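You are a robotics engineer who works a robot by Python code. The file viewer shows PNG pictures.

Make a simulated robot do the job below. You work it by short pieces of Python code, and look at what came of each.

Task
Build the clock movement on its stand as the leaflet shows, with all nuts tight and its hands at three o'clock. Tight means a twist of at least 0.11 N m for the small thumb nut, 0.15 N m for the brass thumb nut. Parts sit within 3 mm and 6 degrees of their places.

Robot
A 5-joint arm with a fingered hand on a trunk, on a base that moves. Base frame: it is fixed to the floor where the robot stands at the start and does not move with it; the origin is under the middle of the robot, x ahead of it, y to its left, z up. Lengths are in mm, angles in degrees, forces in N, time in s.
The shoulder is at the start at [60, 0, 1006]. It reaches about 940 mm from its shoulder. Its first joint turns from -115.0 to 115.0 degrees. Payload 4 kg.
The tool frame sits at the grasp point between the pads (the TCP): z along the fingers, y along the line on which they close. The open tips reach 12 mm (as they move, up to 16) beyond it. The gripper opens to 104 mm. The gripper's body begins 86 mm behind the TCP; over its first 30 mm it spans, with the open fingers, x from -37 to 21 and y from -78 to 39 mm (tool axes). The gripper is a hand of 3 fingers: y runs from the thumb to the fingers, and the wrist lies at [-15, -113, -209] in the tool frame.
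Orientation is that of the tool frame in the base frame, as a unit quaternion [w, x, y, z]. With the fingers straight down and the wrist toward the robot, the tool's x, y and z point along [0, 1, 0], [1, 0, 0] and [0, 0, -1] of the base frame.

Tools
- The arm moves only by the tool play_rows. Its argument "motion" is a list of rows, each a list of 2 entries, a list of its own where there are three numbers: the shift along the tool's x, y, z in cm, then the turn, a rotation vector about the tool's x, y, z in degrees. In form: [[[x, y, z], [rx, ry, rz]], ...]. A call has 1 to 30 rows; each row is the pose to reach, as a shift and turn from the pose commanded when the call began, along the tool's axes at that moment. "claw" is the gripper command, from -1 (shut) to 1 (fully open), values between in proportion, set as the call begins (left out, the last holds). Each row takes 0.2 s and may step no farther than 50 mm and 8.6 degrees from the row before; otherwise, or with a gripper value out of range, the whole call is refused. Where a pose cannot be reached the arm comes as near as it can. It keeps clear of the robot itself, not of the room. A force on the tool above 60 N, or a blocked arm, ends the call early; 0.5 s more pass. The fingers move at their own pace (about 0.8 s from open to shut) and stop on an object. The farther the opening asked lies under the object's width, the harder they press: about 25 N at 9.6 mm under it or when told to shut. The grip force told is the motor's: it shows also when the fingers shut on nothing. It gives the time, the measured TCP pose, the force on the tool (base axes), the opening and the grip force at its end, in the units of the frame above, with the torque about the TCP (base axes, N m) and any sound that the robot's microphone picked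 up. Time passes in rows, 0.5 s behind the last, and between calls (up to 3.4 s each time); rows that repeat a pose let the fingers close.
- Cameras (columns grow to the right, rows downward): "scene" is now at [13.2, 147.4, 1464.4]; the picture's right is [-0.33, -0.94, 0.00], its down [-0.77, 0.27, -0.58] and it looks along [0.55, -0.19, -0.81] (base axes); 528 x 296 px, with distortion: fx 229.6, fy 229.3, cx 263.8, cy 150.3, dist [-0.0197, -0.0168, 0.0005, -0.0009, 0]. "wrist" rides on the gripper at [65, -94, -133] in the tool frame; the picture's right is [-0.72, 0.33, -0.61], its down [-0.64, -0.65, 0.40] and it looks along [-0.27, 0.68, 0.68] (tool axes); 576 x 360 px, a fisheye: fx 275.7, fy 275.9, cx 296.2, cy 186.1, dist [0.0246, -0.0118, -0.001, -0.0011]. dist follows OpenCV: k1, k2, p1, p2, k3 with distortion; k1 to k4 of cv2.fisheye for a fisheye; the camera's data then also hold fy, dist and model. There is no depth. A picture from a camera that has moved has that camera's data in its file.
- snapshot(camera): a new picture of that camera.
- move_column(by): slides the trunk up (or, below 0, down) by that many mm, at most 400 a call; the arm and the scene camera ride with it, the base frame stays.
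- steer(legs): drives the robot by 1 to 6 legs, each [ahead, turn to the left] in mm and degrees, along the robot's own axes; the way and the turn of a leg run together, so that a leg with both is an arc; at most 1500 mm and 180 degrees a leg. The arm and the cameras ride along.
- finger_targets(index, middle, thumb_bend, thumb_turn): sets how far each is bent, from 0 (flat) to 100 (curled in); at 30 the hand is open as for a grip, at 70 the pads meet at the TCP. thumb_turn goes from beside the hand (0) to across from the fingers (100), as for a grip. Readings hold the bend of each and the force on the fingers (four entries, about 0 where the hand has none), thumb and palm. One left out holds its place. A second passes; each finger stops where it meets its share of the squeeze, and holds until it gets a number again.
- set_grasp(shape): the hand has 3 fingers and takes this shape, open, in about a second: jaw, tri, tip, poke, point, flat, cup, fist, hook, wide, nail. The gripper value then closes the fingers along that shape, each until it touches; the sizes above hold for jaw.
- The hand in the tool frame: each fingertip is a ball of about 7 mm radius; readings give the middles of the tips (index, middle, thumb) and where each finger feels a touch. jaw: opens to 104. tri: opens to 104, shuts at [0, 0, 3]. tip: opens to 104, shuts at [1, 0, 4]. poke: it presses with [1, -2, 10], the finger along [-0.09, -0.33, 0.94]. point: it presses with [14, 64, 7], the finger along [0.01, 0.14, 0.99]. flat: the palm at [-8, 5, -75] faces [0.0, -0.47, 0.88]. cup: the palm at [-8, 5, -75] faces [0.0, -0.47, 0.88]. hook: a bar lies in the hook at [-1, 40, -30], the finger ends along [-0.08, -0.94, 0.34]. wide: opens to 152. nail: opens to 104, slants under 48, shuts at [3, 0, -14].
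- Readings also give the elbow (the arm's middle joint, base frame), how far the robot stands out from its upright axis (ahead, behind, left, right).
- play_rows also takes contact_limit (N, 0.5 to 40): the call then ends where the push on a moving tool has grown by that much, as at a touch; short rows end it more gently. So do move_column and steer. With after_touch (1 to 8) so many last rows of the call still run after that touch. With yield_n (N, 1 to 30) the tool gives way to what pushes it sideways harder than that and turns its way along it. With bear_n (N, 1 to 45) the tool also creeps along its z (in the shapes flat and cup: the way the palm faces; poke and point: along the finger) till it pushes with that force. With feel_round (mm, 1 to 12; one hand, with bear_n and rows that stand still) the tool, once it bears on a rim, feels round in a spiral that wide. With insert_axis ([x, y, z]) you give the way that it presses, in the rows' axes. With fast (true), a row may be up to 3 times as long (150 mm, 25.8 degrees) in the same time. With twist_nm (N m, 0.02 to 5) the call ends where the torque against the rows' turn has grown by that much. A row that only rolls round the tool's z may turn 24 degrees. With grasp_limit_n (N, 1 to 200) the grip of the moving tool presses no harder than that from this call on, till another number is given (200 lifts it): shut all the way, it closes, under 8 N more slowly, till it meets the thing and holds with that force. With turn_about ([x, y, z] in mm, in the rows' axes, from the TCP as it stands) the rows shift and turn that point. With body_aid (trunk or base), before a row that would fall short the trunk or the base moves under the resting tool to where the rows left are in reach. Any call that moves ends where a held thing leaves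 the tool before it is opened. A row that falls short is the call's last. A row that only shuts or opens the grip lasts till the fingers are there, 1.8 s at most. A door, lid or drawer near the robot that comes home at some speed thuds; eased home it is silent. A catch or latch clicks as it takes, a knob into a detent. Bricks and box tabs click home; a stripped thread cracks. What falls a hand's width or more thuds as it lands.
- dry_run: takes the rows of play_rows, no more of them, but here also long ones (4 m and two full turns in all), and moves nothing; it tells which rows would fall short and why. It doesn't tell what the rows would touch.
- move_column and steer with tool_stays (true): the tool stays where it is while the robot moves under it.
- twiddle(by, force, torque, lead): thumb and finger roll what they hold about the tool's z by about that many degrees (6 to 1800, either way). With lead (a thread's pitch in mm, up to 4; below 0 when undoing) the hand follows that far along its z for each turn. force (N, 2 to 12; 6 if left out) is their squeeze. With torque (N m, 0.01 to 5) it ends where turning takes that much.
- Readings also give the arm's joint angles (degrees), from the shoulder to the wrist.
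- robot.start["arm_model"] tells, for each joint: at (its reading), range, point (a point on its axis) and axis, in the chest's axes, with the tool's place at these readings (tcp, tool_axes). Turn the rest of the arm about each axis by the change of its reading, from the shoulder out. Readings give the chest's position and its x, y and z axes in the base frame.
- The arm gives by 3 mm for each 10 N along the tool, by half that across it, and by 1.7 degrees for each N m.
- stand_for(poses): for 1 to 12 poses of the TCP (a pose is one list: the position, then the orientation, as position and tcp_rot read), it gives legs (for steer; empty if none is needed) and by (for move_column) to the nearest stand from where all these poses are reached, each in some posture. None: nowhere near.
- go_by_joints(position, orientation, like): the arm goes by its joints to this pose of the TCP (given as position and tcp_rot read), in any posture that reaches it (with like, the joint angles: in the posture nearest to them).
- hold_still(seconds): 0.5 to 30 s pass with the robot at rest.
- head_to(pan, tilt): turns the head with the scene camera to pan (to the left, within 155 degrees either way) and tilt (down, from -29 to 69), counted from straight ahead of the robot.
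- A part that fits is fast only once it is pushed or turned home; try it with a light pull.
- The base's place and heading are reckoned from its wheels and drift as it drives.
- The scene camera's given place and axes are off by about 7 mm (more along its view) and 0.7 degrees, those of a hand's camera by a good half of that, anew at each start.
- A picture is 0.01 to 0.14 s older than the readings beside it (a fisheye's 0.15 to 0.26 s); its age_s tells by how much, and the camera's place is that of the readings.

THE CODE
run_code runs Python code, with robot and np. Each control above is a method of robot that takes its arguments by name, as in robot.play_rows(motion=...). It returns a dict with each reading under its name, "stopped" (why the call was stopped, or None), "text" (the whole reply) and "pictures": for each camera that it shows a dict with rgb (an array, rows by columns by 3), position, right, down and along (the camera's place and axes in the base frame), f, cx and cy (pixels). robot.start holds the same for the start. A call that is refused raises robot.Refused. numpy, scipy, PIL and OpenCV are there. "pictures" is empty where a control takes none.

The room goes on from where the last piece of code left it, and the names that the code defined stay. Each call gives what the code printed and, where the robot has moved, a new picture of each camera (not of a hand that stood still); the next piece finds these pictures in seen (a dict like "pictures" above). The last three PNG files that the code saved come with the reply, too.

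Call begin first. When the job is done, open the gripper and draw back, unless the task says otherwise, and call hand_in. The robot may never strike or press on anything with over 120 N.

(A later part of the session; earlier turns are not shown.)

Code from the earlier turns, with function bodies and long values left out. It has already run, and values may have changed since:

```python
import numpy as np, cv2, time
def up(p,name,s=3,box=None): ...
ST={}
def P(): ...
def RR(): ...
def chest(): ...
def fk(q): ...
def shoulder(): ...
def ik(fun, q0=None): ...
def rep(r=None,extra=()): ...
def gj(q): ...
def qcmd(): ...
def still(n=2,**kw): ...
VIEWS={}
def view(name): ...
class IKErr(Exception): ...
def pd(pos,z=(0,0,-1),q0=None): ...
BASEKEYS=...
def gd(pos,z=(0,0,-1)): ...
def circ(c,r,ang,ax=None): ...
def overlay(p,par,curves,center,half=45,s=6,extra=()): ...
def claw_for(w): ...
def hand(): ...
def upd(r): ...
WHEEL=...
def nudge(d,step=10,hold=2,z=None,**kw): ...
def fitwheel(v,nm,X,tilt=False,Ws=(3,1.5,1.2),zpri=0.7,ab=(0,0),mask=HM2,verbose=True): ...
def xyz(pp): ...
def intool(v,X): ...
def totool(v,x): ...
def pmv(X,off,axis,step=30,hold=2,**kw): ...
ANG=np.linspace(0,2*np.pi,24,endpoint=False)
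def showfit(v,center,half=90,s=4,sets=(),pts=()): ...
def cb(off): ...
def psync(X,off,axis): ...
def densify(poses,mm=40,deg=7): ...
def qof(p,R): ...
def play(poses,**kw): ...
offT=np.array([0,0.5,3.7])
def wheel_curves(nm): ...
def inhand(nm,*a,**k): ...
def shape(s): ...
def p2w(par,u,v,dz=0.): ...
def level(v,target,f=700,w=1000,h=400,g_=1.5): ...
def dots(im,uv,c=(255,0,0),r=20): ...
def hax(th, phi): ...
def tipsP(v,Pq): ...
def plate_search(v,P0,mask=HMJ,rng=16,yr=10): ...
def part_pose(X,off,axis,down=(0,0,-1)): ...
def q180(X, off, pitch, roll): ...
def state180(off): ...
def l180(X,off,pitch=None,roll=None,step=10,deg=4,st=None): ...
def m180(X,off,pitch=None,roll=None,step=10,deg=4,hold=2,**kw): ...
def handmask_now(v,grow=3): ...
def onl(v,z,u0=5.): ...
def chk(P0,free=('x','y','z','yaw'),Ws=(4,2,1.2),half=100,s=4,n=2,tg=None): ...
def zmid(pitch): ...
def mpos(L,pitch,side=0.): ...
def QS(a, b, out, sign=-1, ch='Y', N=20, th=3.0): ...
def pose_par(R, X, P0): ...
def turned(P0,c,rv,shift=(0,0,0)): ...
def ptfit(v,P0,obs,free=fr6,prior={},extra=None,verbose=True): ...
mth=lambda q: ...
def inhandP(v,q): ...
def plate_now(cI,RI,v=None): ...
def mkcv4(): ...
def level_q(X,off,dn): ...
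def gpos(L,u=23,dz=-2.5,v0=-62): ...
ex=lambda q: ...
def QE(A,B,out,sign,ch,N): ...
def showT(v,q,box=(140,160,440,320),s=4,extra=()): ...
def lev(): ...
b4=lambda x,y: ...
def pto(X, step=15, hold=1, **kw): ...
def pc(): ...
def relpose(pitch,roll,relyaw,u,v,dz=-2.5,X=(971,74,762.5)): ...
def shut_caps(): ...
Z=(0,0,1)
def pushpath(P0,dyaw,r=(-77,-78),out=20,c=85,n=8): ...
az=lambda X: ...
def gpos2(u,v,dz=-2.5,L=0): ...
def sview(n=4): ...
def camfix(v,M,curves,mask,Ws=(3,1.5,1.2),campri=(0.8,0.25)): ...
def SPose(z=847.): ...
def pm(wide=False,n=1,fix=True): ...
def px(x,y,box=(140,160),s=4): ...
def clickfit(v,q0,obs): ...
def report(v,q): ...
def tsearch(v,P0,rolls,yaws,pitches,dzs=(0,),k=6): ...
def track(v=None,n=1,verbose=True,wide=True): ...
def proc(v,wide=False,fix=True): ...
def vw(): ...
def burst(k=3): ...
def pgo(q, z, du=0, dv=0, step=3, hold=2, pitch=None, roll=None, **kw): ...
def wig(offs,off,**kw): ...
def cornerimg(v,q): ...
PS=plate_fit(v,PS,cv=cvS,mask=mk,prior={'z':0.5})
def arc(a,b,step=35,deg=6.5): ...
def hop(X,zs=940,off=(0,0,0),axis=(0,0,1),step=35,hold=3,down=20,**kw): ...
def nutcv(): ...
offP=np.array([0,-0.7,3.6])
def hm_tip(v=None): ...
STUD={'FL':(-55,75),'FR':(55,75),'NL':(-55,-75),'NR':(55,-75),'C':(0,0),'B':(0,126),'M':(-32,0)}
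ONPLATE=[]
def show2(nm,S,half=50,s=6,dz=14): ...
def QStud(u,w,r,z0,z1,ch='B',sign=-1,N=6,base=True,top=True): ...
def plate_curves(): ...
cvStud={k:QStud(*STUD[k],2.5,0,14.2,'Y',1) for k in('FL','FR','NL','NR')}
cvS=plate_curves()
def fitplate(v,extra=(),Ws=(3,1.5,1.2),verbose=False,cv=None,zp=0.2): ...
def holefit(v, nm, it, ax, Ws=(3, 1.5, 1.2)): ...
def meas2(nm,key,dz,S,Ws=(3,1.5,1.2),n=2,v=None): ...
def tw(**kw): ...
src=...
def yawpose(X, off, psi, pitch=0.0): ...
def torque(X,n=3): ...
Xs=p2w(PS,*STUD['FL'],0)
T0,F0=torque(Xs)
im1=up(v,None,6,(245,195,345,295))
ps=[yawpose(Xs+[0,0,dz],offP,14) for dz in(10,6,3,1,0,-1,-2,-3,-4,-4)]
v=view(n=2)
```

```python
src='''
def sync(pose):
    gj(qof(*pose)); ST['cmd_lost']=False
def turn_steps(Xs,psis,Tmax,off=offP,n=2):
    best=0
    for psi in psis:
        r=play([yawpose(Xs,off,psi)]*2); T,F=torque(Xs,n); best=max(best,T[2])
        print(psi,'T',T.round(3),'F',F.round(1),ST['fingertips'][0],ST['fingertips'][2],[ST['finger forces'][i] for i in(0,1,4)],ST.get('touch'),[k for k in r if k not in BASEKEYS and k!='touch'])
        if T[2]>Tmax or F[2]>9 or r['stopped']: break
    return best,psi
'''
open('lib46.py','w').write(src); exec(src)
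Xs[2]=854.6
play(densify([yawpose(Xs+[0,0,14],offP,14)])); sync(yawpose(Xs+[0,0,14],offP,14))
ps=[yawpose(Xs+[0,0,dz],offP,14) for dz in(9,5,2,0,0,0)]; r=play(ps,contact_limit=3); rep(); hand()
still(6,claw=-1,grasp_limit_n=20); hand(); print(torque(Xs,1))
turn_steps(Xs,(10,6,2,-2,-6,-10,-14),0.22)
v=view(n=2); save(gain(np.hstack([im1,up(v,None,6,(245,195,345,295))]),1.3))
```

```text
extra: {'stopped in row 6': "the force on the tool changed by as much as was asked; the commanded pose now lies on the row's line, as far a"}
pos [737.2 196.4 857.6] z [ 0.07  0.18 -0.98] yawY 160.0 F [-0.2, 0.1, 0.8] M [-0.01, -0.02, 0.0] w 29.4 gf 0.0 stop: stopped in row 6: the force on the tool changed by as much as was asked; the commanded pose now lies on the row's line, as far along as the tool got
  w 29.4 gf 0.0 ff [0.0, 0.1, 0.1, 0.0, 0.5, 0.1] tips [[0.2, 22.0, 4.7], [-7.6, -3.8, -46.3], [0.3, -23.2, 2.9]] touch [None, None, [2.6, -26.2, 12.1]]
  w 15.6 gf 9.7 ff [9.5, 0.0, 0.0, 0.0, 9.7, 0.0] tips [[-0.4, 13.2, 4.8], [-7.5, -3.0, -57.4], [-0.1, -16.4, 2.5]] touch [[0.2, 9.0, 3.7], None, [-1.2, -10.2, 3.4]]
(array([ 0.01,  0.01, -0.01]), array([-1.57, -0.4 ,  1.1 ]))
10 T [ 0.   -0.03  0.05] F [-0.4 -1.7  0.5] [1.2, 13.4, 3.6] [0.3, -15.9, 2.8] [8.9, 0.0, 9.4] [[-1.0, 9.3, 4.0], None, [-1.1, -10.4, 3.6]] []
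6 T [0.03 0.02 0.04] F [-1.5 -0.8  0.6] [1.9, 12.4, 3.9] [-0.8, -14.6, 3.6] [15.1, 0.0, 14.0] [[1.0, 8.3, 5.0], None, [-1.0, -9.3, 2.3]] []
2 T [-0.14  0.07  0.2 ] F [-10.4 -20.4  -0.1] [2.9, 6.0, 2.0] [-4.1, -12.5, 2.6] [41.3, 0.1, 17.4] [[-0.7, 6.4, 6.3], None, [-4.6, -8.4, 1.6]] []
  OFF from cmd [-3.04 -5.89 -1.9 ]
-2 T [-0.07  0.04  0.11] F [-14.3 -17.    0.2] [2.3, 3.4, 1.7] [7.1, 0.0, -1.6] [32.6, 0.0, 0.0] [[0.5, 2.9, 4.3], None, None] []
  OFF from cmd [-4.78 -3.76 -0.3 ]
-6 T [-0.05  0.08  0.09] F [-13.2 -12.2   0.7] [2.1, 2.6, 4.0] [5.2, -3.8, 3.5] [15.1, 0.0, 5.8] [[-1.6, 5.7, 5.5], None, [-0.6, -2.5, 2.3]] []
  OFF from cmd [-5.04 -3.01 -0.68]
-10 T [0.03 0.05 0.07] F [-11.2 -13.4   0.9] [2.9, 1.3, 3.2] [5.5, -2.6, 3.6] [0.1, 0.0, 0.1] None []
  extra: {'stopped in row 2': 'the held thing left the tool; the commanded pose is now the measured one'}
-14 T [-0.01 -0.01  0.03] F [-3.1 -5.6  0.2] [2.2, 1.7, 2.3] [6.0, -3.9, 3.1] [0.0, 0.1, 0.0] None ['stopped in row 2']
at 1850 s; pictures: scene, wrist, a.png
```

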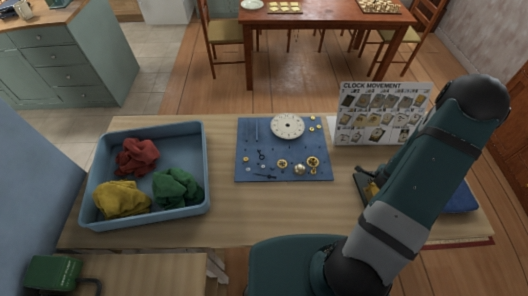

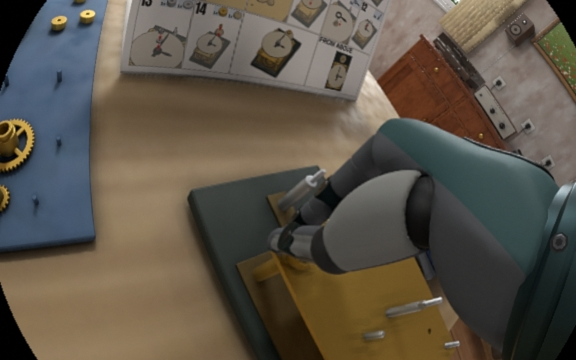

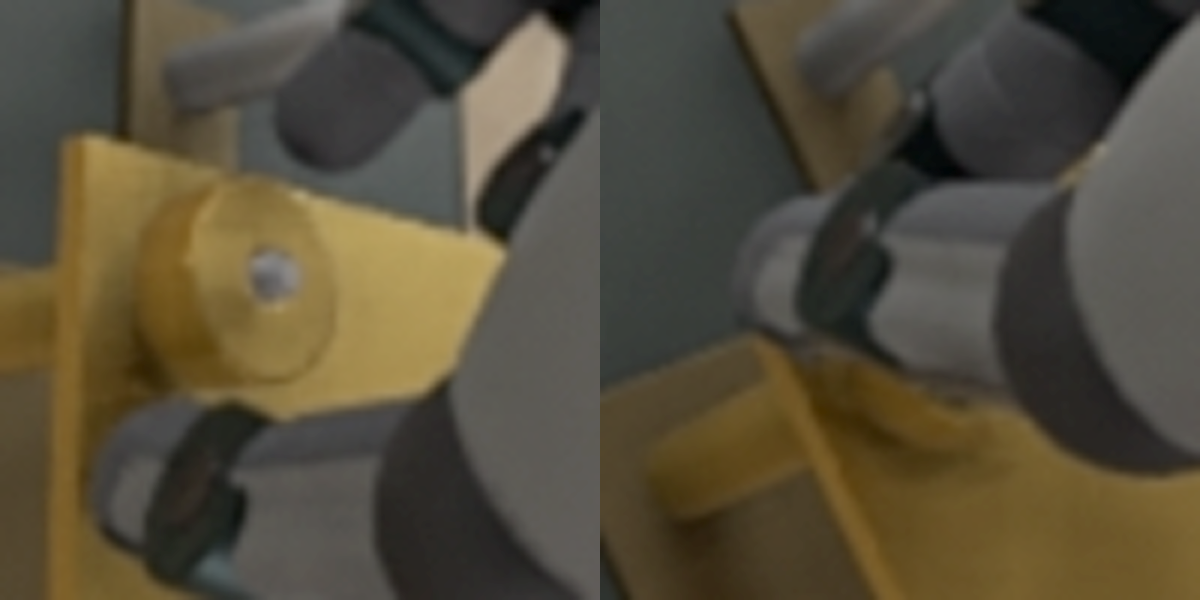

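```python
ST['cmd']=(P(),RR())
p,R=ST['cmd']; play([(p+np.array([-2,-3,dz]),R) for dz in (3,8,16,25)]); rep(); hand()
still(2,claw=claw_for(30))
X=p2w(PS,*STUD['FL'],13); gd(X+[20,25,25]); still(3); v=view(n=3)
Pp=fitplate(v,[circ(X,12,ANG),circ(X-[0,0,12],12,ANG)],verbose=True,Ws=(8,5,3,1.5,1.2))
im,to,back=level(v,X-[0,0,5],f=4500,w=900,h=800,g_=1.4)
for dz,r,c in ((0,11,(0,255,0)),(4,11,(0,255,255)),(13,11,(255,0,0)),(14.2,2.5,(255,0,0))): dots(im,to(circ(p2w(Pp,*STUD['FL'],dz),r,ANG)),c,24)
save(np.hstack([im,showfit(v,xyz(Pp),100,4,[(Pp,cvS,(0,255,0))])]))
```

```text
pos [732.4 191.8 881.9] z [-0.08 -0.08 -0.99] yawY 135.7 F [-0.4, 0.2, 0.2] M [-0.04, -0.01, 0.01] w 0.0 gf 19.9 stop: None
  w 0.0 gf 19.9 ff [0.0, 0.0, 0.0, 0.1, 0.0, 0.0] tips [[2.2, 1.7, 2.3], [-8.9, -3.1, -57.1], [5.0, -4.2, 3.1]] touch None
x=806.50±0.08 y=266.87±0.16 z=847.54±0.15 yaw=189.35±0.08 | n 116 med 0.39
at 1855 s; pictures: scene, wrist, a.png
```

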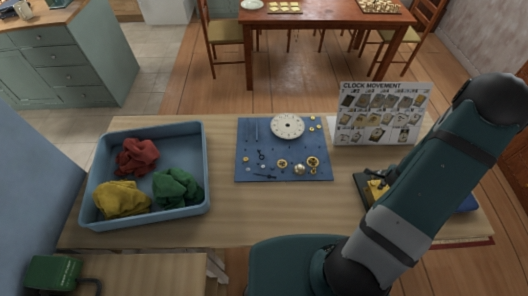

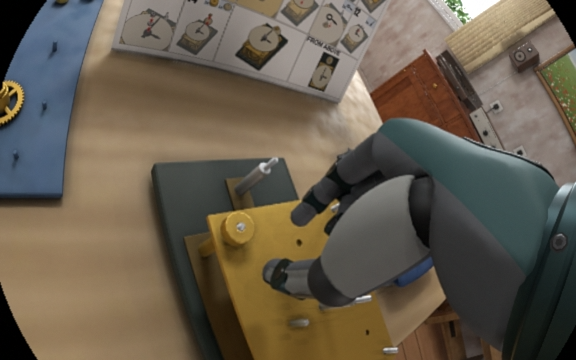

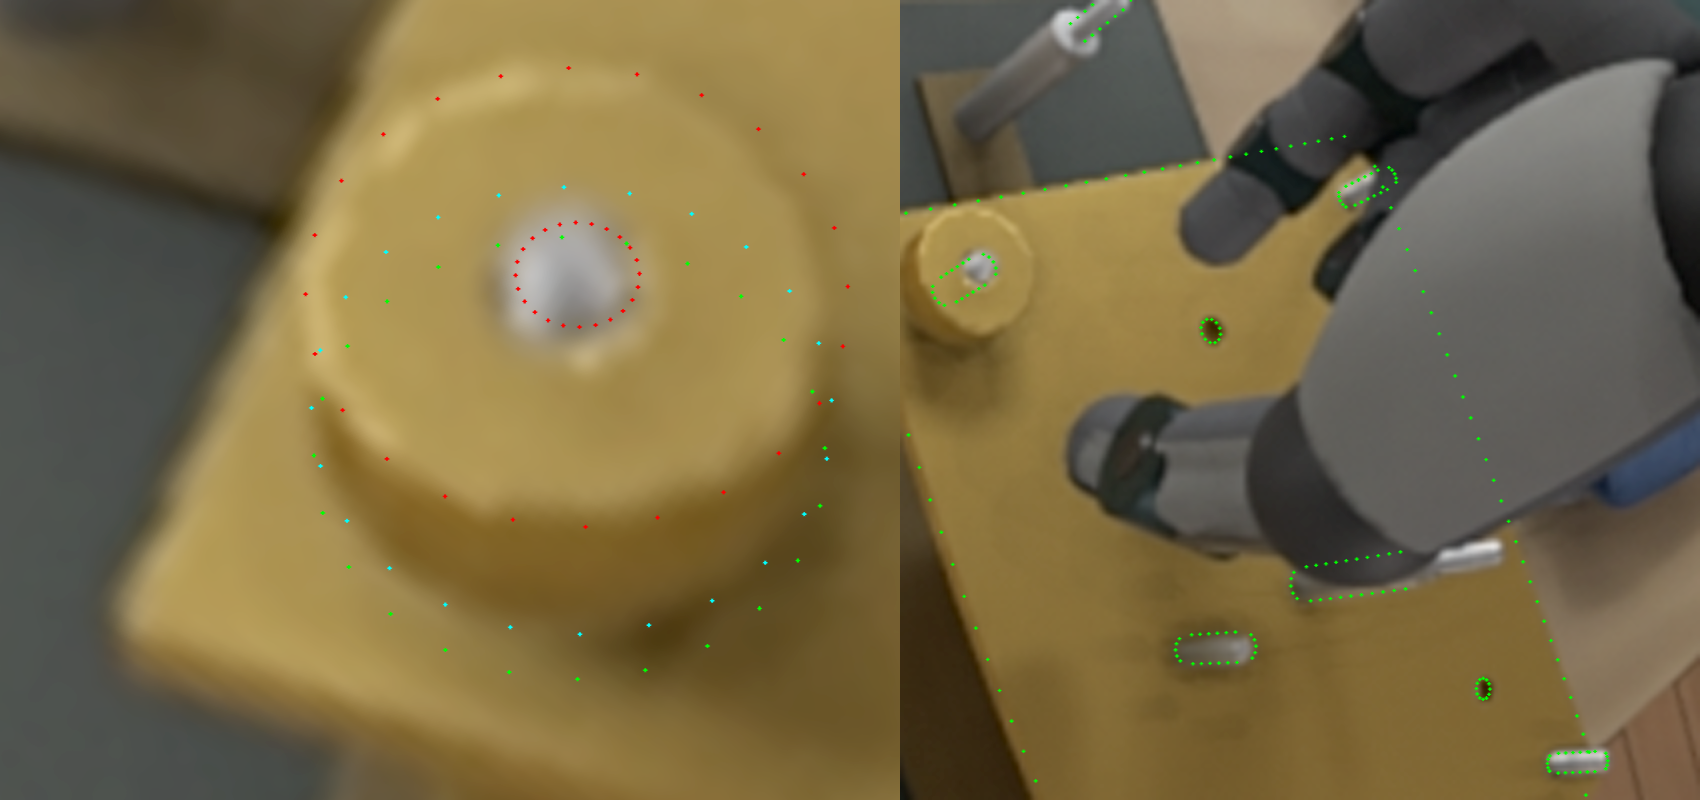

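```python
PS.update(x=806.4,y=266.9,yaw=189.3)
nudge([0,0,25],step=12,hold=0); shape('tri'); still(10,claw=claw_for(30)); hand()
Xs=p2w(PS,*STUD['FL'],0); Xs[2]=855.2
ps=densify([yawpose(Xs+[0,0,50],offT,8),yawpose(Xs+[0,0,16],offT,8)],mm=15); play(ps); sync(ps[-1]); still(2)
v=view(n=2); im1=up(v,None,6,(245,195,345,295)); Pp=fitplate(v,[circ(Xs+[0,0,5],12,ANG),circ(Xs-[0,0,6],12,ANG)],verbose=True)
ps=[yawpose(Xs+[0,0,dz],offT,8) for dz in(11,7,4,2,1,0,0,0)]; r=play(ps,contact_limit=3); rep(); hand()
v=view(n=2); im2=up(v,None,6,(245,195,345,295))
still(6,claw=-1,grasp_limit_n=12); hand(); print(torque(Xs,2)); rep()
v=view(n=2); save(gain(np.hstack([im1,im2,up(v,None,6,(245,195,345,295))]),1.3))
```

```text
w 95.4 gf 0.0 ff [0.0, 0.1, 0.0, 0.0, 0.0, 0.1] tips [[8.8, 55.6, 3.4], [-8.8, 52.0, 4.6], [-0.5, -59.0, 1.7]] touch None
  w 29.4 gf 0.1 ff [0.0, 0.0, 0.0, 0.0, 0.0, 0.0] tips [[8.9, 22.1, 4.5], [-9.4, 22.0, 3.8], [0.1, -23.1, 3.0]] touch None
x=806.28±0.10 y=266.40±0.25 z=847.29±0.17 yaw=189.44±0.13 | n 64 med 0.32
pos [741.2 198.5 858.1] z [ 0.05  0.11 -0.99] yawY 153.2 F [0.1, 0.3, -0.7] M [0.03, 0.02, -0.01] w 29.4 gf 0.0 stop: None
  w 29.4 gf 0.0 ff [0.1, 0.0, 0.0, 0.0, 0.0, 0.0] tips [[8.9, 22.1, 4.5], [-9.4, 22.0, 3.8], [0.1, -23.1, 3.0]] touch None
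  w 13.8 gf 8.3 ff [3.8, 4.4, 0.0, 0.0, 7.4, 0.0] tips [[8.5, 13.7, 4.1], [-9.0, 14.0, 3.7], [-0.3, -13.8, 3.0]] touch [[6.0, 10.1, 3.9], [-5.8, 9.6, 4.0], [-0.9, -9.0, 3.1]]
(array([ 0.01, -0.02, -0.02]), array([-1.12, -0.23,  0.02]))
pos [740.9 198.5 857.9] z [ 0.05  0.11 -0.99] yawY 153.2 F [-1.0, 0.0, -0.3] M [0.01, -0.01, 0.0] w 13.8 gf 8.2 stop: None
at 1868 s; pictures: scene, wrist, a.png
```

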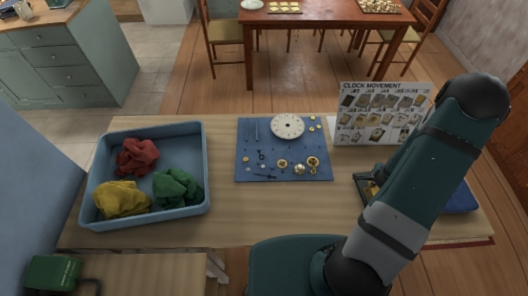

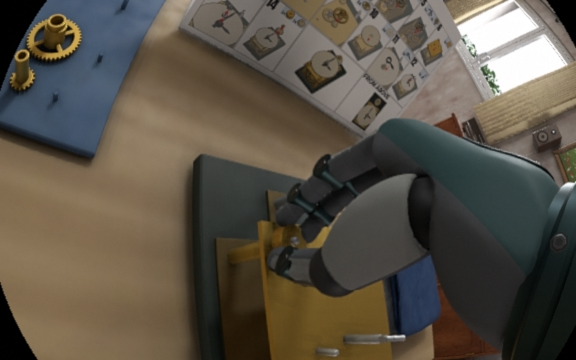

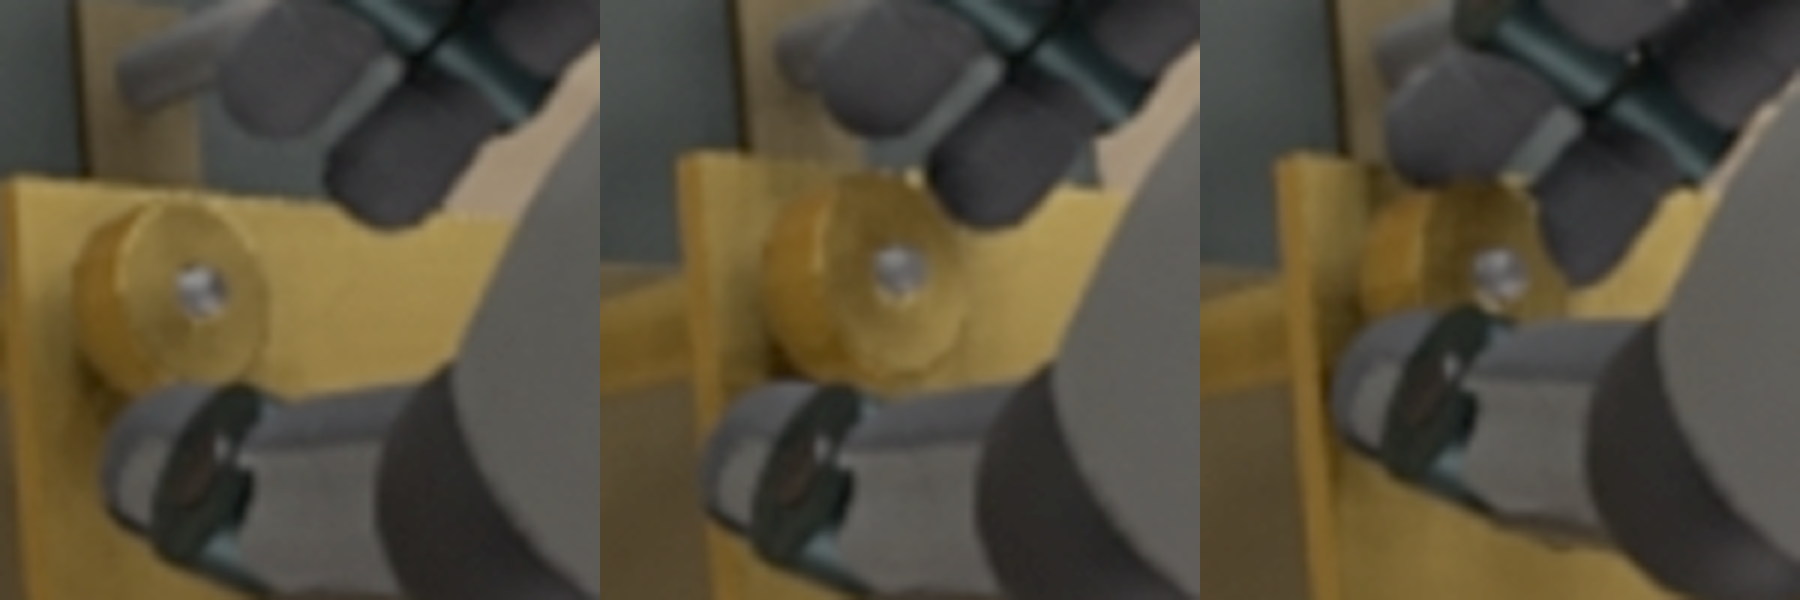

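```python
src='''
def turn_steps(Xs,psis,Tmax,off=offT,n=2,Fmax=7):
    best=0
    for psi in psis:
        r=play([yawpose(Xs,off,psi)]*2,contact_limit=8); T,F=torque(Xs,1)
        if np.linalg.norm(F)<Fmax and n>1: T2,F2=torque(Xs,n-1); T=(T+T2*(n-1))/n
        best=max(best,T[2])
        print(psi,'T',T.round(3),'F',F.round(1),'tips',ST['fingertips'],[ST['finger forces'][i] for i in(0,1,4)],ST['grip_force'],[k for k in r if k not in BASEKEYS and k!='touch'])
        if np.linalg.norm(F)>Fmax or r['stopped']: still(2,claw=claw_for(28)); print('  let go'); break
        if T[2]>Tmax: break
    return best,psi
'''
open('lib47.py','w').write(src); exec(src)
still(4,claw=-1,grasp_limit_n=200,contact_limit=8); hand(); T,F=torque(Xs,1); print(T,F); hand()
if np.linalg.norm(F)<6: print(turn_steps(Xs,(5,2,-1,-4,-7),0.22))
else: still(2,claw=claw_for(28))
hand(); v=view(n=2); save(gain(np.hstack([im2,up(v,None,6,(245,195,345,295))]),1.3))
```

```text
w 13.1 gf 17.1 ff [6.4, 8.7, 0.0, 0.1, 14.5, 0.0] tips [[9.2, 11.7, 3.8], [-9.0, 14.0, 3.7], [0.9, -14.4, 2.5]] touch [[5.3, 10.6, 3.8], [-6.7, 10.5, 3.1], [-0.5, -8.3, 2.9]]
[-0.01 -0.01  0.05] [-0.58 -0.79 -0.26]
  w 13.1 gf 17.8 ff [6.4, 8.7, 0.0, 0.1, 14.6, 0.0] tips [[9.2, 11.7, 3.8], [-9.0, 14.0, 3.7], [0.0, -13.9, 2.8]] touch [[4.7, 9.9, 3.1], [-6.4, 9.9, 3.3], [-1.5, -9.6, 2.8]]
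5 T [0.02 0.06 0.01] F [-0.  -3.  -0.2] tips [[9.2, 11.7, 3.8], [-10.0, 14.1, 4.4], [0.2, -13.5, 2.6]] [11.9, 15.6, 24.1] 25.2 []
2 T [0.01 0.01 0.07] F [-0.9 -2.   0.2] tips [[9.2, 11.7, 3.8], [-7.8, 14.2, 3.8], [0.2, -12.5, 3.3]] [12.7, 15.2, 22.5] 24.7 []
-1 T [ 0.02 -0.02  0.11] F [-1.5 -2.8  0.7] tips [[8.2, 12.0, 4.7], [-8.1, 13.2, 3.0], [0.2, -12.5, 3.3]] [13.2, 12.4, 23.1] 25.3 []
-4 T [0.04 0.01 0.11] F [-2.2 -2.2 -0.2] tips [[8.2, 12.0, 4.7], [-7.8, 14.0, 3.4], [-0.4, -13.2, 3.0]] [12.7, 14.0, 23.6] 25.0 []
-7 T [ 0.05 -0.01  0.15] F [-1.8 -1.6  0.2] tips [[8.2, 12.0, 4.7], [-8.2, 13.8, 4.5], [-0.4, -13.2, 3.0]] [12.7, 14.0, 23.7] 24.7 []
(np.float64(0.1534165655117689), -7)
  w 11.3 gf 24.7 ff [12.7, 14.0, 0.0, 0.1, 23.7, 0.0] tips [[8.2, 12.0, 4.7], [-8.2, 13.8, 4.5], [-0.4, -13.2, 3.0]] touch [[5.4, 7.5, 3.4], [-6.0, 9.7, 4.0], [-1.2, -9.4, 2.6]]
at 1878 s; pictures: scene, wrist, a.png
```

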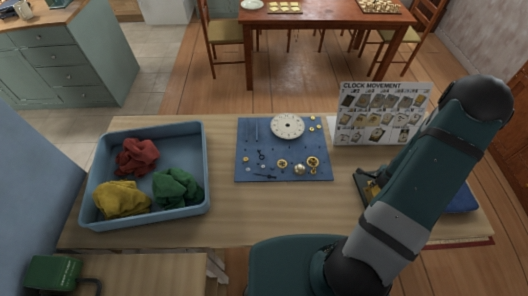

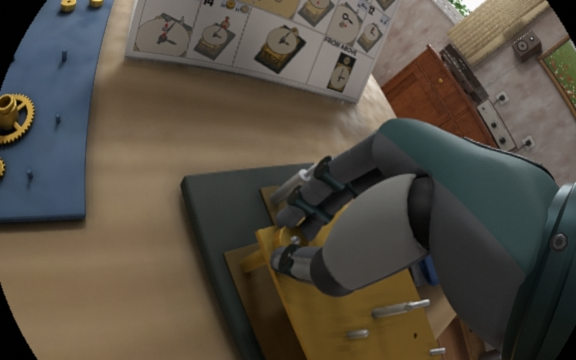

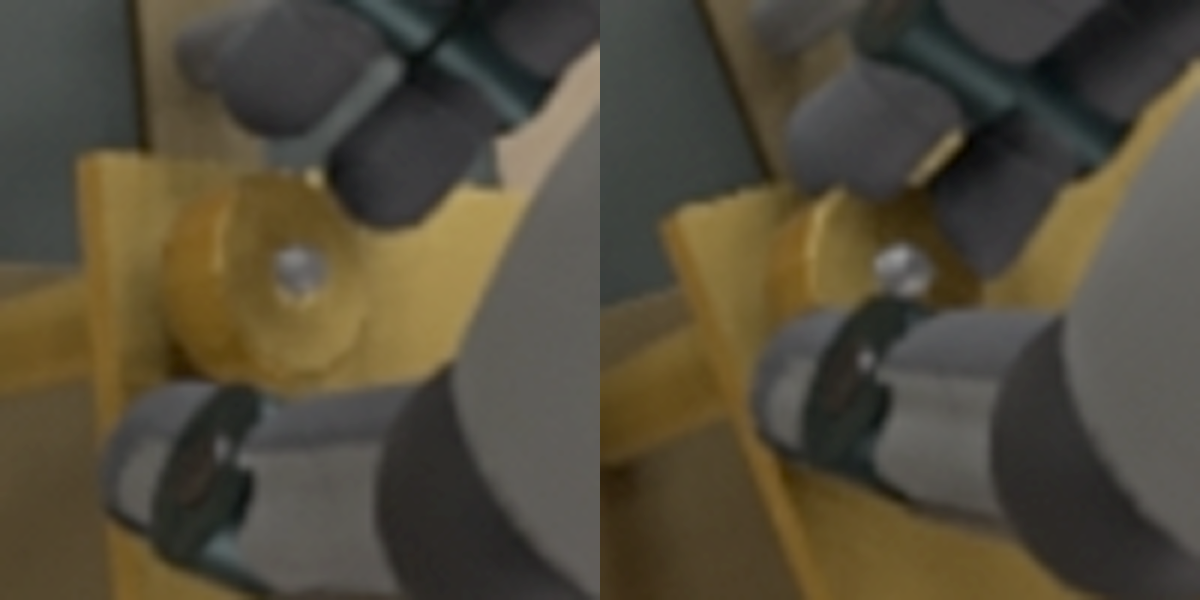

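```python
print(turn_steps(Xs,(-10,-13,-16),0.22,n=3)); hand()
```

```text
-10 T [ 0.04 -0.03  0.17] F [-3.  -1.4  0. ] tips [[8.2, 12.0, 4.7], [-7.9, 14.1, 2.8], [-0.9, -13.1, 3.5]] [13.4, 12.9, 22.6] 25.5 []
-13 T [0.06 0.01 0.16] F [-1.6  1.3 -0.1] tips [[8.2, 12.0, 4.7], [-7.9, 12.4, 3.4], [-0.9, -13.1, 3.5]] [12.8, 14.5, 22.0] 25.0 []
-16 T [ 0.11 -0.04  0.18] F [-2.2  1.6  0.1] tips [[8.2, 12.0, 4.7], [-8.0, 13.5, 3.5], [1.2, -13.5, 2.4]] [13.0, 15.9, 22.5] 25.4 []
(np.float64(0.17560501064672862), -16)
  w 11.2 gf 25.4 ff [13.0, 15.9, 0.0, 0.0, 22.5, 0.0] tips [[8.2, 12.0, 4.7], [-8.0, 13.5, 3.5], [1.2, -13.5, 2.4]] touch [[6.4, 9.2, 4.1], [-6.6, 9.8, 3.7], [0.9, -9.5, 3.2]]
at 1885 s; pictures: scene, wrist
```

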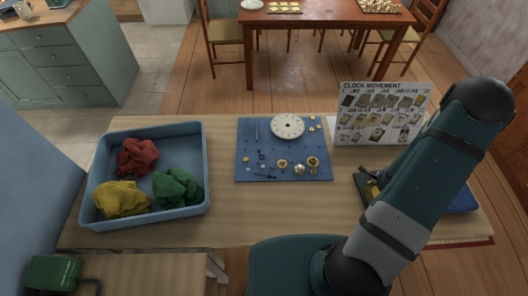

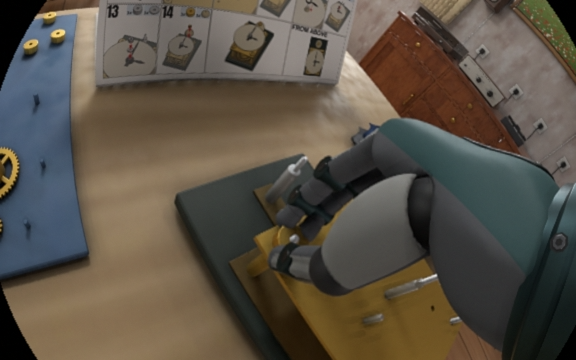

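```python
src='''
def stroke(Xs,Tmax,p0=11,p1=-13,dp=3,first=8,w=27,back=None):
    if back is not None:
        still(3,claw=claw_for(w)); ps=densify([yawpose(Xs+[0,0,1.5],offT,p) for p in np.linspace(back,p0,5)]+[yawpose(Xs,offT,p0)]*2); r=play(ps,contact_limit=4)
        if r['stopped']: rep(); return None
    still(5,claw=-1,grasp_limit_n=200,contact_limit=8); T,F=torque(Xs,1)
    for k in range(4):
        if ST['grip_force']>22 or np.linalg.norm(F)>6: break
        T,F=torque(Xs,1)
    print('grip',ST['grip_force'],T.round(2),F.round(1))
    if np.linalg.norm(F)>6: still(2,claw=claw_for(w+1)); return None
    play([yawpose(Xs,offT,p) for p in np.linspace(p0,p0-first+dp,3)[1:]],contact_limit=8)
    return turn_steps(Xs,np.arange(p0-first,p1-.1,-dp),Tmax)
'''
open('lib48.py','w').write(src); exec(src)
print(stroke(Xs,0.23,back=-16))
```

```text
grip 24.6 [-0.07  0.08 -0.01] [-2.3 -2.   0.6]
3.0 T [ 0.06  0.04 -0.03] F [-2.9 -4.4 -0. ] tips [[8.5, 9.9, 3.2], [-7.5, 13.3, 3.8], [1.0, -13.4, 1.7]] [13.1, 18.0, 22.2] 25.0 []
0.0 T [0.05 0.02 0.04] F [-4.1 -4.9 -0.1] tips [[10.1, 9.8, 2.8], [-10.3, 12.9, 4.1], [-0.3, -11.9, 2.0]] [10.2, 11.9, 19.7] 25.6 []
-3.0 T [0.06 0.03 0.08] F [-3.5 -5.  -0.6] tips [[8.8, 10.0, 4.1], [-11.3, 14.0, 3.7], [-0.5, -12.7, 2.2]] [13.7, 13.8, 19.9] 25.4 []
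-6.0 T [0.07 0.02 0.07] F [-5.2 -4.4 -0.5] tips [[10.3, 9.1, 4.8], [-11.3, 14.0, 3.7], [-0.7, -11.8, 2.7]] [12.5, 13.7, 20.0] 25.1 []
-9.0 T [ 0.1  -0.    0.12] F [-4.5 -5.1 -0.5] tips [[10.0, 9.2, 2.8], [-11.3, 14.0, 3.7], [-1.5, -12.5, 2.0]] [14.6, 15.5, 20.3] 25.3 []
-12.0 T [ 0.13 -0.01  0.21] F [-6.9 -7.2 -0.1] tips [[8.8, 7.6, 3.3], [-12.1, 12.7, 2.7], [-2.3, -12.5, 1.7]] [18.6, 17.4, 20.9] 24.8 []
  let go
(np.float64(0.2082159160572353), np.float64(-12.0))
at 1904 s; pictures: scene, wrist
```

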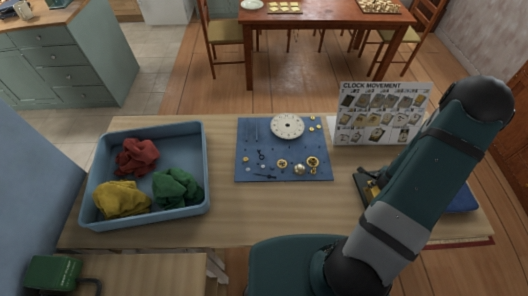

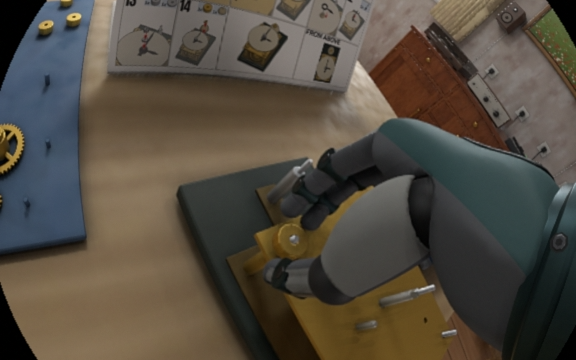

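```python
src='''
def stroke(Xs,Tmax,p0=9,p1=-15,dp=3,w=27,back=None,off=offT,k=0.22,push=0.):
    Xs=np.array(Xs,float); X=Xs.copy(); hist=[]
    if back is not None:
        still(3,claw=claw_for(w)); ps=densify([yawpose(Xs+[0,0,1.5],off,p) for p in np.linspace(back,p0,5)]+[yawpose(Xs,off,p0)]*2); r=play(ps,contact_limit=4)
        if r['stopped']: rep(); return None
    still(5,claw=-1,grasp_limit_n=200,contact_limit=8)
    for i in range(5):
        T,F=torque(Xs,1); X[:2]+=k*F[:2]; play([yawpose(X,off,p0)]*2,contact_limit=8)
        if np.linalg.norm(F)>9: still(2,claw=claw_for(w+1)); print('let go',F); return None
        if ST['grip_force']>22 and np.hypot(*F[:2])<2: break
    print('grip',ST['grip_force'],T.round(2),F.round(1),ST['fingertips'],(X-Xs).round(1))
    for psi in np.arange(p0-dp,p1-.1,-dp):
        r=play([yawpose(X,off,psi)]*2,contact_limit=8); T,F=torque(Xs,1)
        if T[2]>0.6*Tmax and np.linalg.norm(F)<9: T2,F=torque(Xs,2); T=(T+2*T2)/3
        X[:2]+=k*F[:2]; hist.append(T[2])
        print(psi,'T',T.round(3),'F',F.round(1),'tips',np.array(ST['fingertips'])[:,:2].ravel(),[ST['finger forces'][i] for i in(0,1,4)],[k_ for k_ in r if k_ not in BASEKEYS and k_!='touch'])
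        if np.linalg.norm(F)>9 or r['stopped'] or T[2]>Tmax: break
    still(3,claw=claw_for(w)); return max(hist),psi,X
'''
open('lib49.py','w').write(src); exec(src)
res=stroke(Xs+[-0.6,-0.6,0],0.23,back=-12); print(res)
```

```text
grip 25.6 [ 0.03  0.04 -0.02] [-0.5 -1.9  0.4] [[8.9, 8.7, 3.4], [-8.3, 14.9, 5.2], [0.8, -14.7, 2.7]] [-1.4 -2.3  0. ]
6.0 T [0.05 0.02 0.03] F [-0.1 -2.8 -0.1] tips [  9.6   7.1  -3.3  15.2  -1.3 -12.7] [4.6, 18.4, 21.3] []
3.0 T [0.04 0.03 0.14] F [-2.6 -3.5 -0.4] tips [  9.3   5.4 -10.2  15.5   1.6 -10.8] [2.0, 15.3, 16.0] []
  extra: {'stopped in row 2': "the force on the tool changed by as much as was asked; the commanded pose now lies on the row's line, as far a"}
0.0 T [ 0.11  0.02 -0.03] F [-3.7 -3.2  0.2] tips [ 6.9  1.4 -8.  15.5  2.  -9.6] [0.1, 19.8, 23.6] ['stopped in row 2']
(np.float64(0.13688418183928572), np.float64(0.0), array([737.85, 195.53, 855.2 ]))
at 1921 s; pictures: scene, wrist
```

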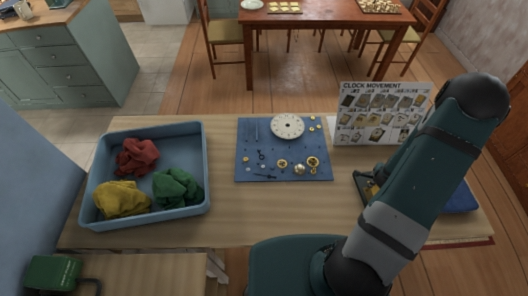

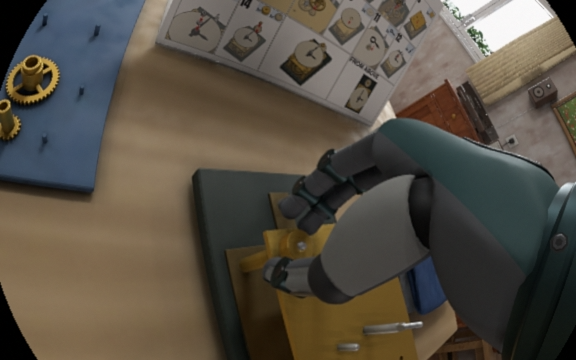

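```python
src='''
def stroke(Xs,Tmax,p0=9,p1=-15,dp=3,w=27,back=None,off=offT,k=0.45,bias=0.):
    Xs=np.array(Xs,float); X=Xs.copy(); hist=[]
    def centre():
        t=np.array(ST['fingertips']); dl=(t[1,1]-t[0,1])/1.15-bias; ex=ST['cmd'][1][:,0].copy(); ex[2]=0
        X[:]-=ex*np.clip(k*dl,-1.2,1.2); return dl
    if back is not None:
        still(3,claw=claw_for(w)); ps=densify([yawpose(Xs+[0,0,1.5],off,p) for p in np.linspace(back,p0,5)]+[yawpose(Xs,off,p0)]*2); r=play(ps,contact_limit=4)
        if r['stopped']: rep(); return None
    still(5,claw=-1,grasp_limit_n=200,contact_limit=8)
    for i in range(6):
        T,F=torque(Xs,1); dl=centre(); play([yawpose(X,off,p0)]*2,contact_limit=8)
        if np.linalg.norm(F)>9: still(2,claw=claw_for(w+1)); print('let go',F); return None
        if ST['grip_force']>22 and abs(dl)<1.5: break
    print('grip',ST['grip_force'],T.round(2),F.round(1),ST['fingertips'],(X-Xs).round(1))
    for psi in np.arange(p0-dp,p1-.1,-dp):
        r=play([yawpose(X,off,psi)]*2,contact_limit=8); T,F=torque(Xs,1)
        if T[2]>0.6*Tmax and np.linalg.norm(F)<9: T2,F=torque(Xs,2); T=(T+2*T2)/3
        dl=centre(); hist.append(T[2])
        print(psi,'T',T.round(3),'F',F.round(1),'tips',np.array(ST['fingertips'])[:,:2].ravel(),[ST['finger forces'][i] for i in(0,1,4)],[k_ for k_ in r if k_ not in BASEKEYS and k_!='touch'])
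        if np.linalg.norm(F)>9 or r['stopped'] or T[2]>Tmax or abs(dl)>5: break
    still(3,claw=claw_for(w)); return max(hist),psi,X
def tocentre(key,z,psi=9,off=offT,w=29,fit=True):
    global PS
    Xs=p2w(PS,*STUD[key],0); Xs[2]=z
    still(2,claw=claw_for(w)); a=cb(off)
    ps=densify([(ST['cmd'][0]+[0,0,max(0,z+16-a[2])],ST['cmd'][1]),yawpose(Xs+[0,0,16],off,psi)],mm=15,deg=5); play(ps); sync(ps[-1]); still(2)
    if fit:
        v=view(n=2); Pp=fitplate(v,[circ(Xs+[0,0,5],12,ANG),circ(Xs-[0,0,6],12,ANG)],verbose=True,Ws=(4,2,1.2)); Xs[:2]=p2w(Pp,*STUD[key],0)[:2]; VIEWS['tc']=v; v['P']=Pp
    ps=[yawpose(Xs+[0,0,dz],off,psi) for dz in(11,7,4,2,1,0,0)]; r=play(ps,contact_limit=3.5)
    if r['stopped']: rep(); hand()
    return Xs
'''
open('lib50.py','w').write(src); exec(src)
Xs=tocentre('FL',855.2); print(Xs)
res=stroke(Xs,0.23); print(res)
```

```text
x=806.88±0.10 y=265.98±0.25 z=847.34±0.16 yaw=189.41±0.13 | n 64 med 0.31
[741.89 199.46 855.2 ]
grip 25.1 [0.03 0.07 0.08] [-5.9 -5.3  0.9] [[11.2, 10.9, 4.3], [-6.1, 13.8, 4.7], [1.7, -13.5, 3.5]] [2.9 5.9 0. ]
6.0 T [0.03 0.03 0.13] F [-6.2 -7.1  0.8] tips [ 11.2  10.9  -6.1  13.8   1.7 -13.5] [15.0, 15.5, 24.6] []
(np.float64(0.1306716494466641), np.float64(6.0), array([745.34, 206.32, 855.2 ]))
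at 1939 s; pictures: scene, wrist
```

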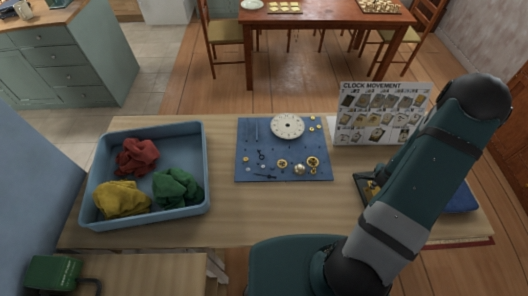

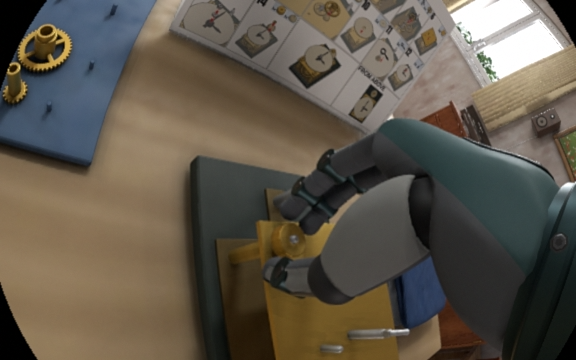

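```python
Xs=tocentre('FL',856.7,psi=7); print(Xs)
res=stroke(Xs,0.24,p0=7,p1=-17,k=0.); print(res)
```

```text
x=806.20±0.10 y=266.55±0.25 z=847.34±0.17 yaw=189.47±0.13 | n 65 med 0.43
[741.27 199.95 856.7 ]
grip 25.1 [0.02 0.05 0.05] [ 2.4  2.3 -0.2] [[9.0, 11.6, 4.0], [-8.1, 14.6, 3.6], [0.6, -14.1, 2.7]] [0. 0. 0.]
4.0 T [0.01 0.   0.13] F [ 2.8  3.8 -0.2] tips [  9.1  12.3  -8.1  14.6   0.2 -13.9] [10.0, 14.3, 24.1] []
1.0 T [0.04 0.   0.18] F [1.6 2.4 0.1] tips [  9.7  10.9  -8.1  14.6   0.2 -13.9] [10.5, 15.5, 24.8] []
-2.0 T [-0.03  0.01  0.07] F [-3.2  1.7  0.4] tips [ 8.3  7.9 -9.3 10.5 11.   4. ] [0.0, 9.5, 14.9] []
-5.0 T [ 0.02 -0.04  0.1 ] F [-11.7   0.5   1.4] tips [ 7.8  8.5 -6.9 10.7 12.   4.4] [0.0, 16.0, 21.2] []
(np.float64(0.1852469110190381), np.float64(-5.0), array([741.27, 199.95, 856.7 ]))
at 1961 s; pictures: scene, wrist
```

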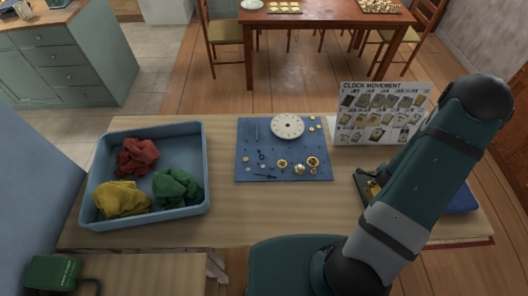

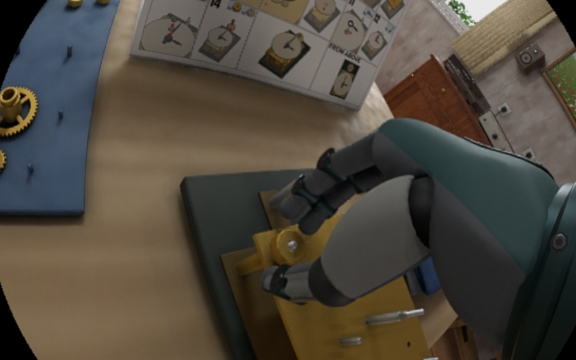

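```python
src='''
def pick_nut(X,nm='nut',w=34,wc=11,ztcp=782.3,zs=900,lift=26):
    X=np.array(X,float)
    if cb(offP)[2]<zs-2: nudge([0,0,zs-cb(offP)[2]],step=15,hold=0)
    if ST['shape']!='tip': upd(robot.set_grasp(shape='tip'))
    still(1,claw=claw_for(w)); hop(np.r_[X[:2],X[2]+40],zs=zs,off=offP,hold=0,down=30); psync(np.r_[X[:2],X[2]+25],offP,Z); still(3)
    v=view(n=2); pq=fitwheel(v,nm,X,mask=handmask_now(v),Ws=(6,3,1.5,1.2),zpri=0.3); im1=overlay(v,pq,wheel_curves(nm),xyz(pq),40,5); X[:2]=xyz(pq)[:2]
    d=X-totool(v,offP); pmv(cb(offP)+[d[0],d[1],0],offP,Z,hold=0)
    r=nudge([0,0,ztcp+0.5-ST['cmd'][0][2]],step=5,contact_limit=2.5,hold=3); hand()
    if r['stopped']: rep(); nudge([0,0,1],hold=1)
    v=view(n=2); pq=fitwheel(v,nm,X,mask=handmask_now(v),zpri=0.3,verbose=False); it=intool(v,xyz(pq)); print('  in tool',it,P())
    if np.hypot(it[0]+0.3,it[1]+0.5)>0.5 or abs(it[2]-0.6)>0.7:
        d=totool(v,it)-totool(v,[-0.3,-0.5,0.6]); nudge(d,hold=2); it=np.array([-0.3,-0.5,0.6])
    still(7,claw=claw_for(wc),grasp_limit_n=5); hand()
    r=nudge([0,0,lift],step=4,hold=2,contact_limit=4); hand()
    v,pq,it,bot,ax=inhand(nm,it,(0,0,1))
    return dict(it=it,ax=ax,bot=bot,im=np.hstack([im1,overlay(v,pq,wheel_curves(nm),xyz(pq),40,5)]))
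'''
open('lib51.py','w').write(src); exec(src)
nudge([0,0,0]) if False else None
p,R=ST['cmd']; play(densify([(p+[0,0,20],R),pd(p+[0,0,45])],mm=12,deg=4))
PS.update(x=806.4,y=266.4,yaw=189.42)
ONPLATE.append((-55,75,847,860.5,11.5)); cvStud.pop('FL',None); cvS=plate_curves()
S_=pick_nut([601.5,-320.8,781.4]); save(S_['im'])
```

```text
x=601.92±0.24 y=-320.85±0.11 z=781.38±0.30 | n 33 med 0.22
  w 33.8 gf 0.2 ff [0.1, 0.0, 0.0, 0.1, 0.0, 0.1] tips [[-0.6, 23.0, 4.0], [-8.9, -3.9, -47.8], [0.1, -25.4, 3.5]] touch None
  in tool [-0.12 -1.33  0.43] [ 600.8 -320.4  780.9]
  w 14.2 gf 3.5 ff [3.4, 0.0, 0.0, 0.0, 3.3, 0.0] tips [[1.1, 14.4, 4.1], [-8.5, -3.1, -53.1], [-0.3, -17.5, 3.5]] touch [[-0.1, 10.4, 5.4], None, [-2.1, -10.6, 3.6]]
  w 14.1 gf 2.7 ff [3.1, 0.1, 0.0, 0.0, 3.1, 0.0] tips [[0.1, 14.9, 3.7], [-8.8, -3.7, -53.4], [1.1, -17.4, 3.1]] touch [[0.3, 10.5, 5.1], None, [-1.0, -11.1, 2.9]]
  top [-0.21  0.03  0.5 ] bottom [-0.5  -0.52 12.48] axis deg [-1.36 -2.63]
at 1978 s; pictures: scene, wrist, a.png
```

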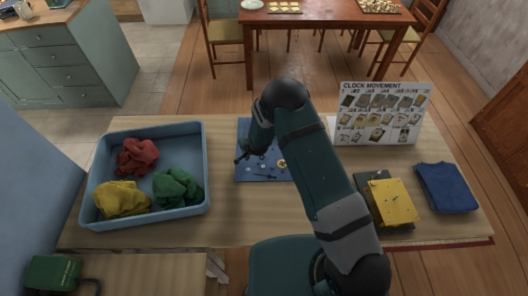

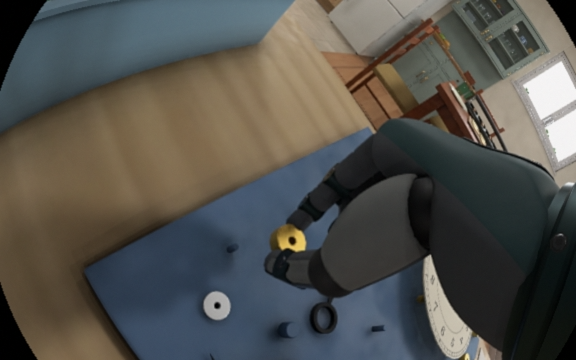

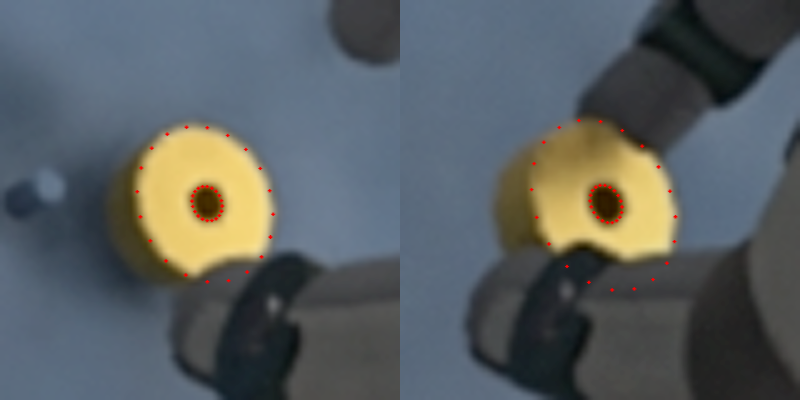

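```python
src='''
def line_up(nm,key,dz,S,zs=925,h=(16,9)):
    S['ax']=np.array(S['ax'])*[0.5,0.5,1]; S['ax']/=np.linalg.norm(S['ax']); S['bot']=S['it']+S['ax']*WHEEL[nm]['L']
    hop(p2w(PS,*STUD[key],dz+h[0]+8),zs=zs,off=S['bot'],step=28,hold=0); psync(p2w(PS,*STUD[key],dz+h[0]),S['bot'],Z); still(3); hand()
    Ts=[]; ims=[]
    for k in range(len(h)+1):
        meas2(nm,key,dz,S); ims.append(show2(nm,S,50,5)); Ts.append(cb(S['bot'])+S['d'])
        if k<len(h): pmv(Ts[-1]+[0,0,h[min(k+1,len(h)-1)]+(2 if k==0 else 0)],S['bot'],Z,step=5,hold=3)
    print('  targets',np.array(Ts)); S['T']=np.mean(Ts,0); S['im']=np.hstack(ims); return S
def lower_on(nm,S,depth,stages=(2,-2,-6,-10),lim=2.4):
    T=S['T']
    for z in list(stages)+[-depth]:
        r=pmv(T+[0,0,z],S['bot'],Z,step=1.5 if z<2 else 4,hold=3,contact_limit=lim); F=np.array(ST['mean force'])
        print('  z',round(cb(S['bot'])[2]-T[2],1),P(),F,[ST['finger forces'][i] for i in(0,1,4)],'STOP' if r['stopped'] else '')
        if F[2]>1.0 or (r['stopped'] and ST['ft_force'][2]>1.0): break
    return cb(S['bot'])[2]-T[2]
'''
open('lib52.py','w').write(src); exec(src)
line_up('nut','NR',14.2,S_); save(S_['im'])
```

```text
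w 13.7 gf 3.2 ff [3.1, 0.1, 0.0, 0.1, 2.8, 0.1] tips [[0.1, 14.9, 3.7], [-9.1, -4.9, -52.4], [0.4, -17.5, 2.6]] touch [[0.3, 9.5, 5.6], None, [-1.9, -11.4, 3.4]]
  top [-0.82  0.05  0.5 ] target-bottom [  0.01  -0.66 -16.24] plate [807.4, 266.7, 847.3, 189.2] 195
  top [-0.79  0.07  0.5 ] target-bottom [  0.11   0.26 -10.9 ] plate [807.2, 267.0, 847.3, 189.2] 185
  top [-0.79  0.09  0.5 ] target-bottom [ 0.02  0.31 -8.98] plate [806.8, 267.1, 847.1, 189.2] 184
  targets [[871.92 332.58 861.16]
 [871.99 332.85 861.26]
 [872.   333.18 861.28]]
at 1991 s; pictures: scene, wrist, a.png
```

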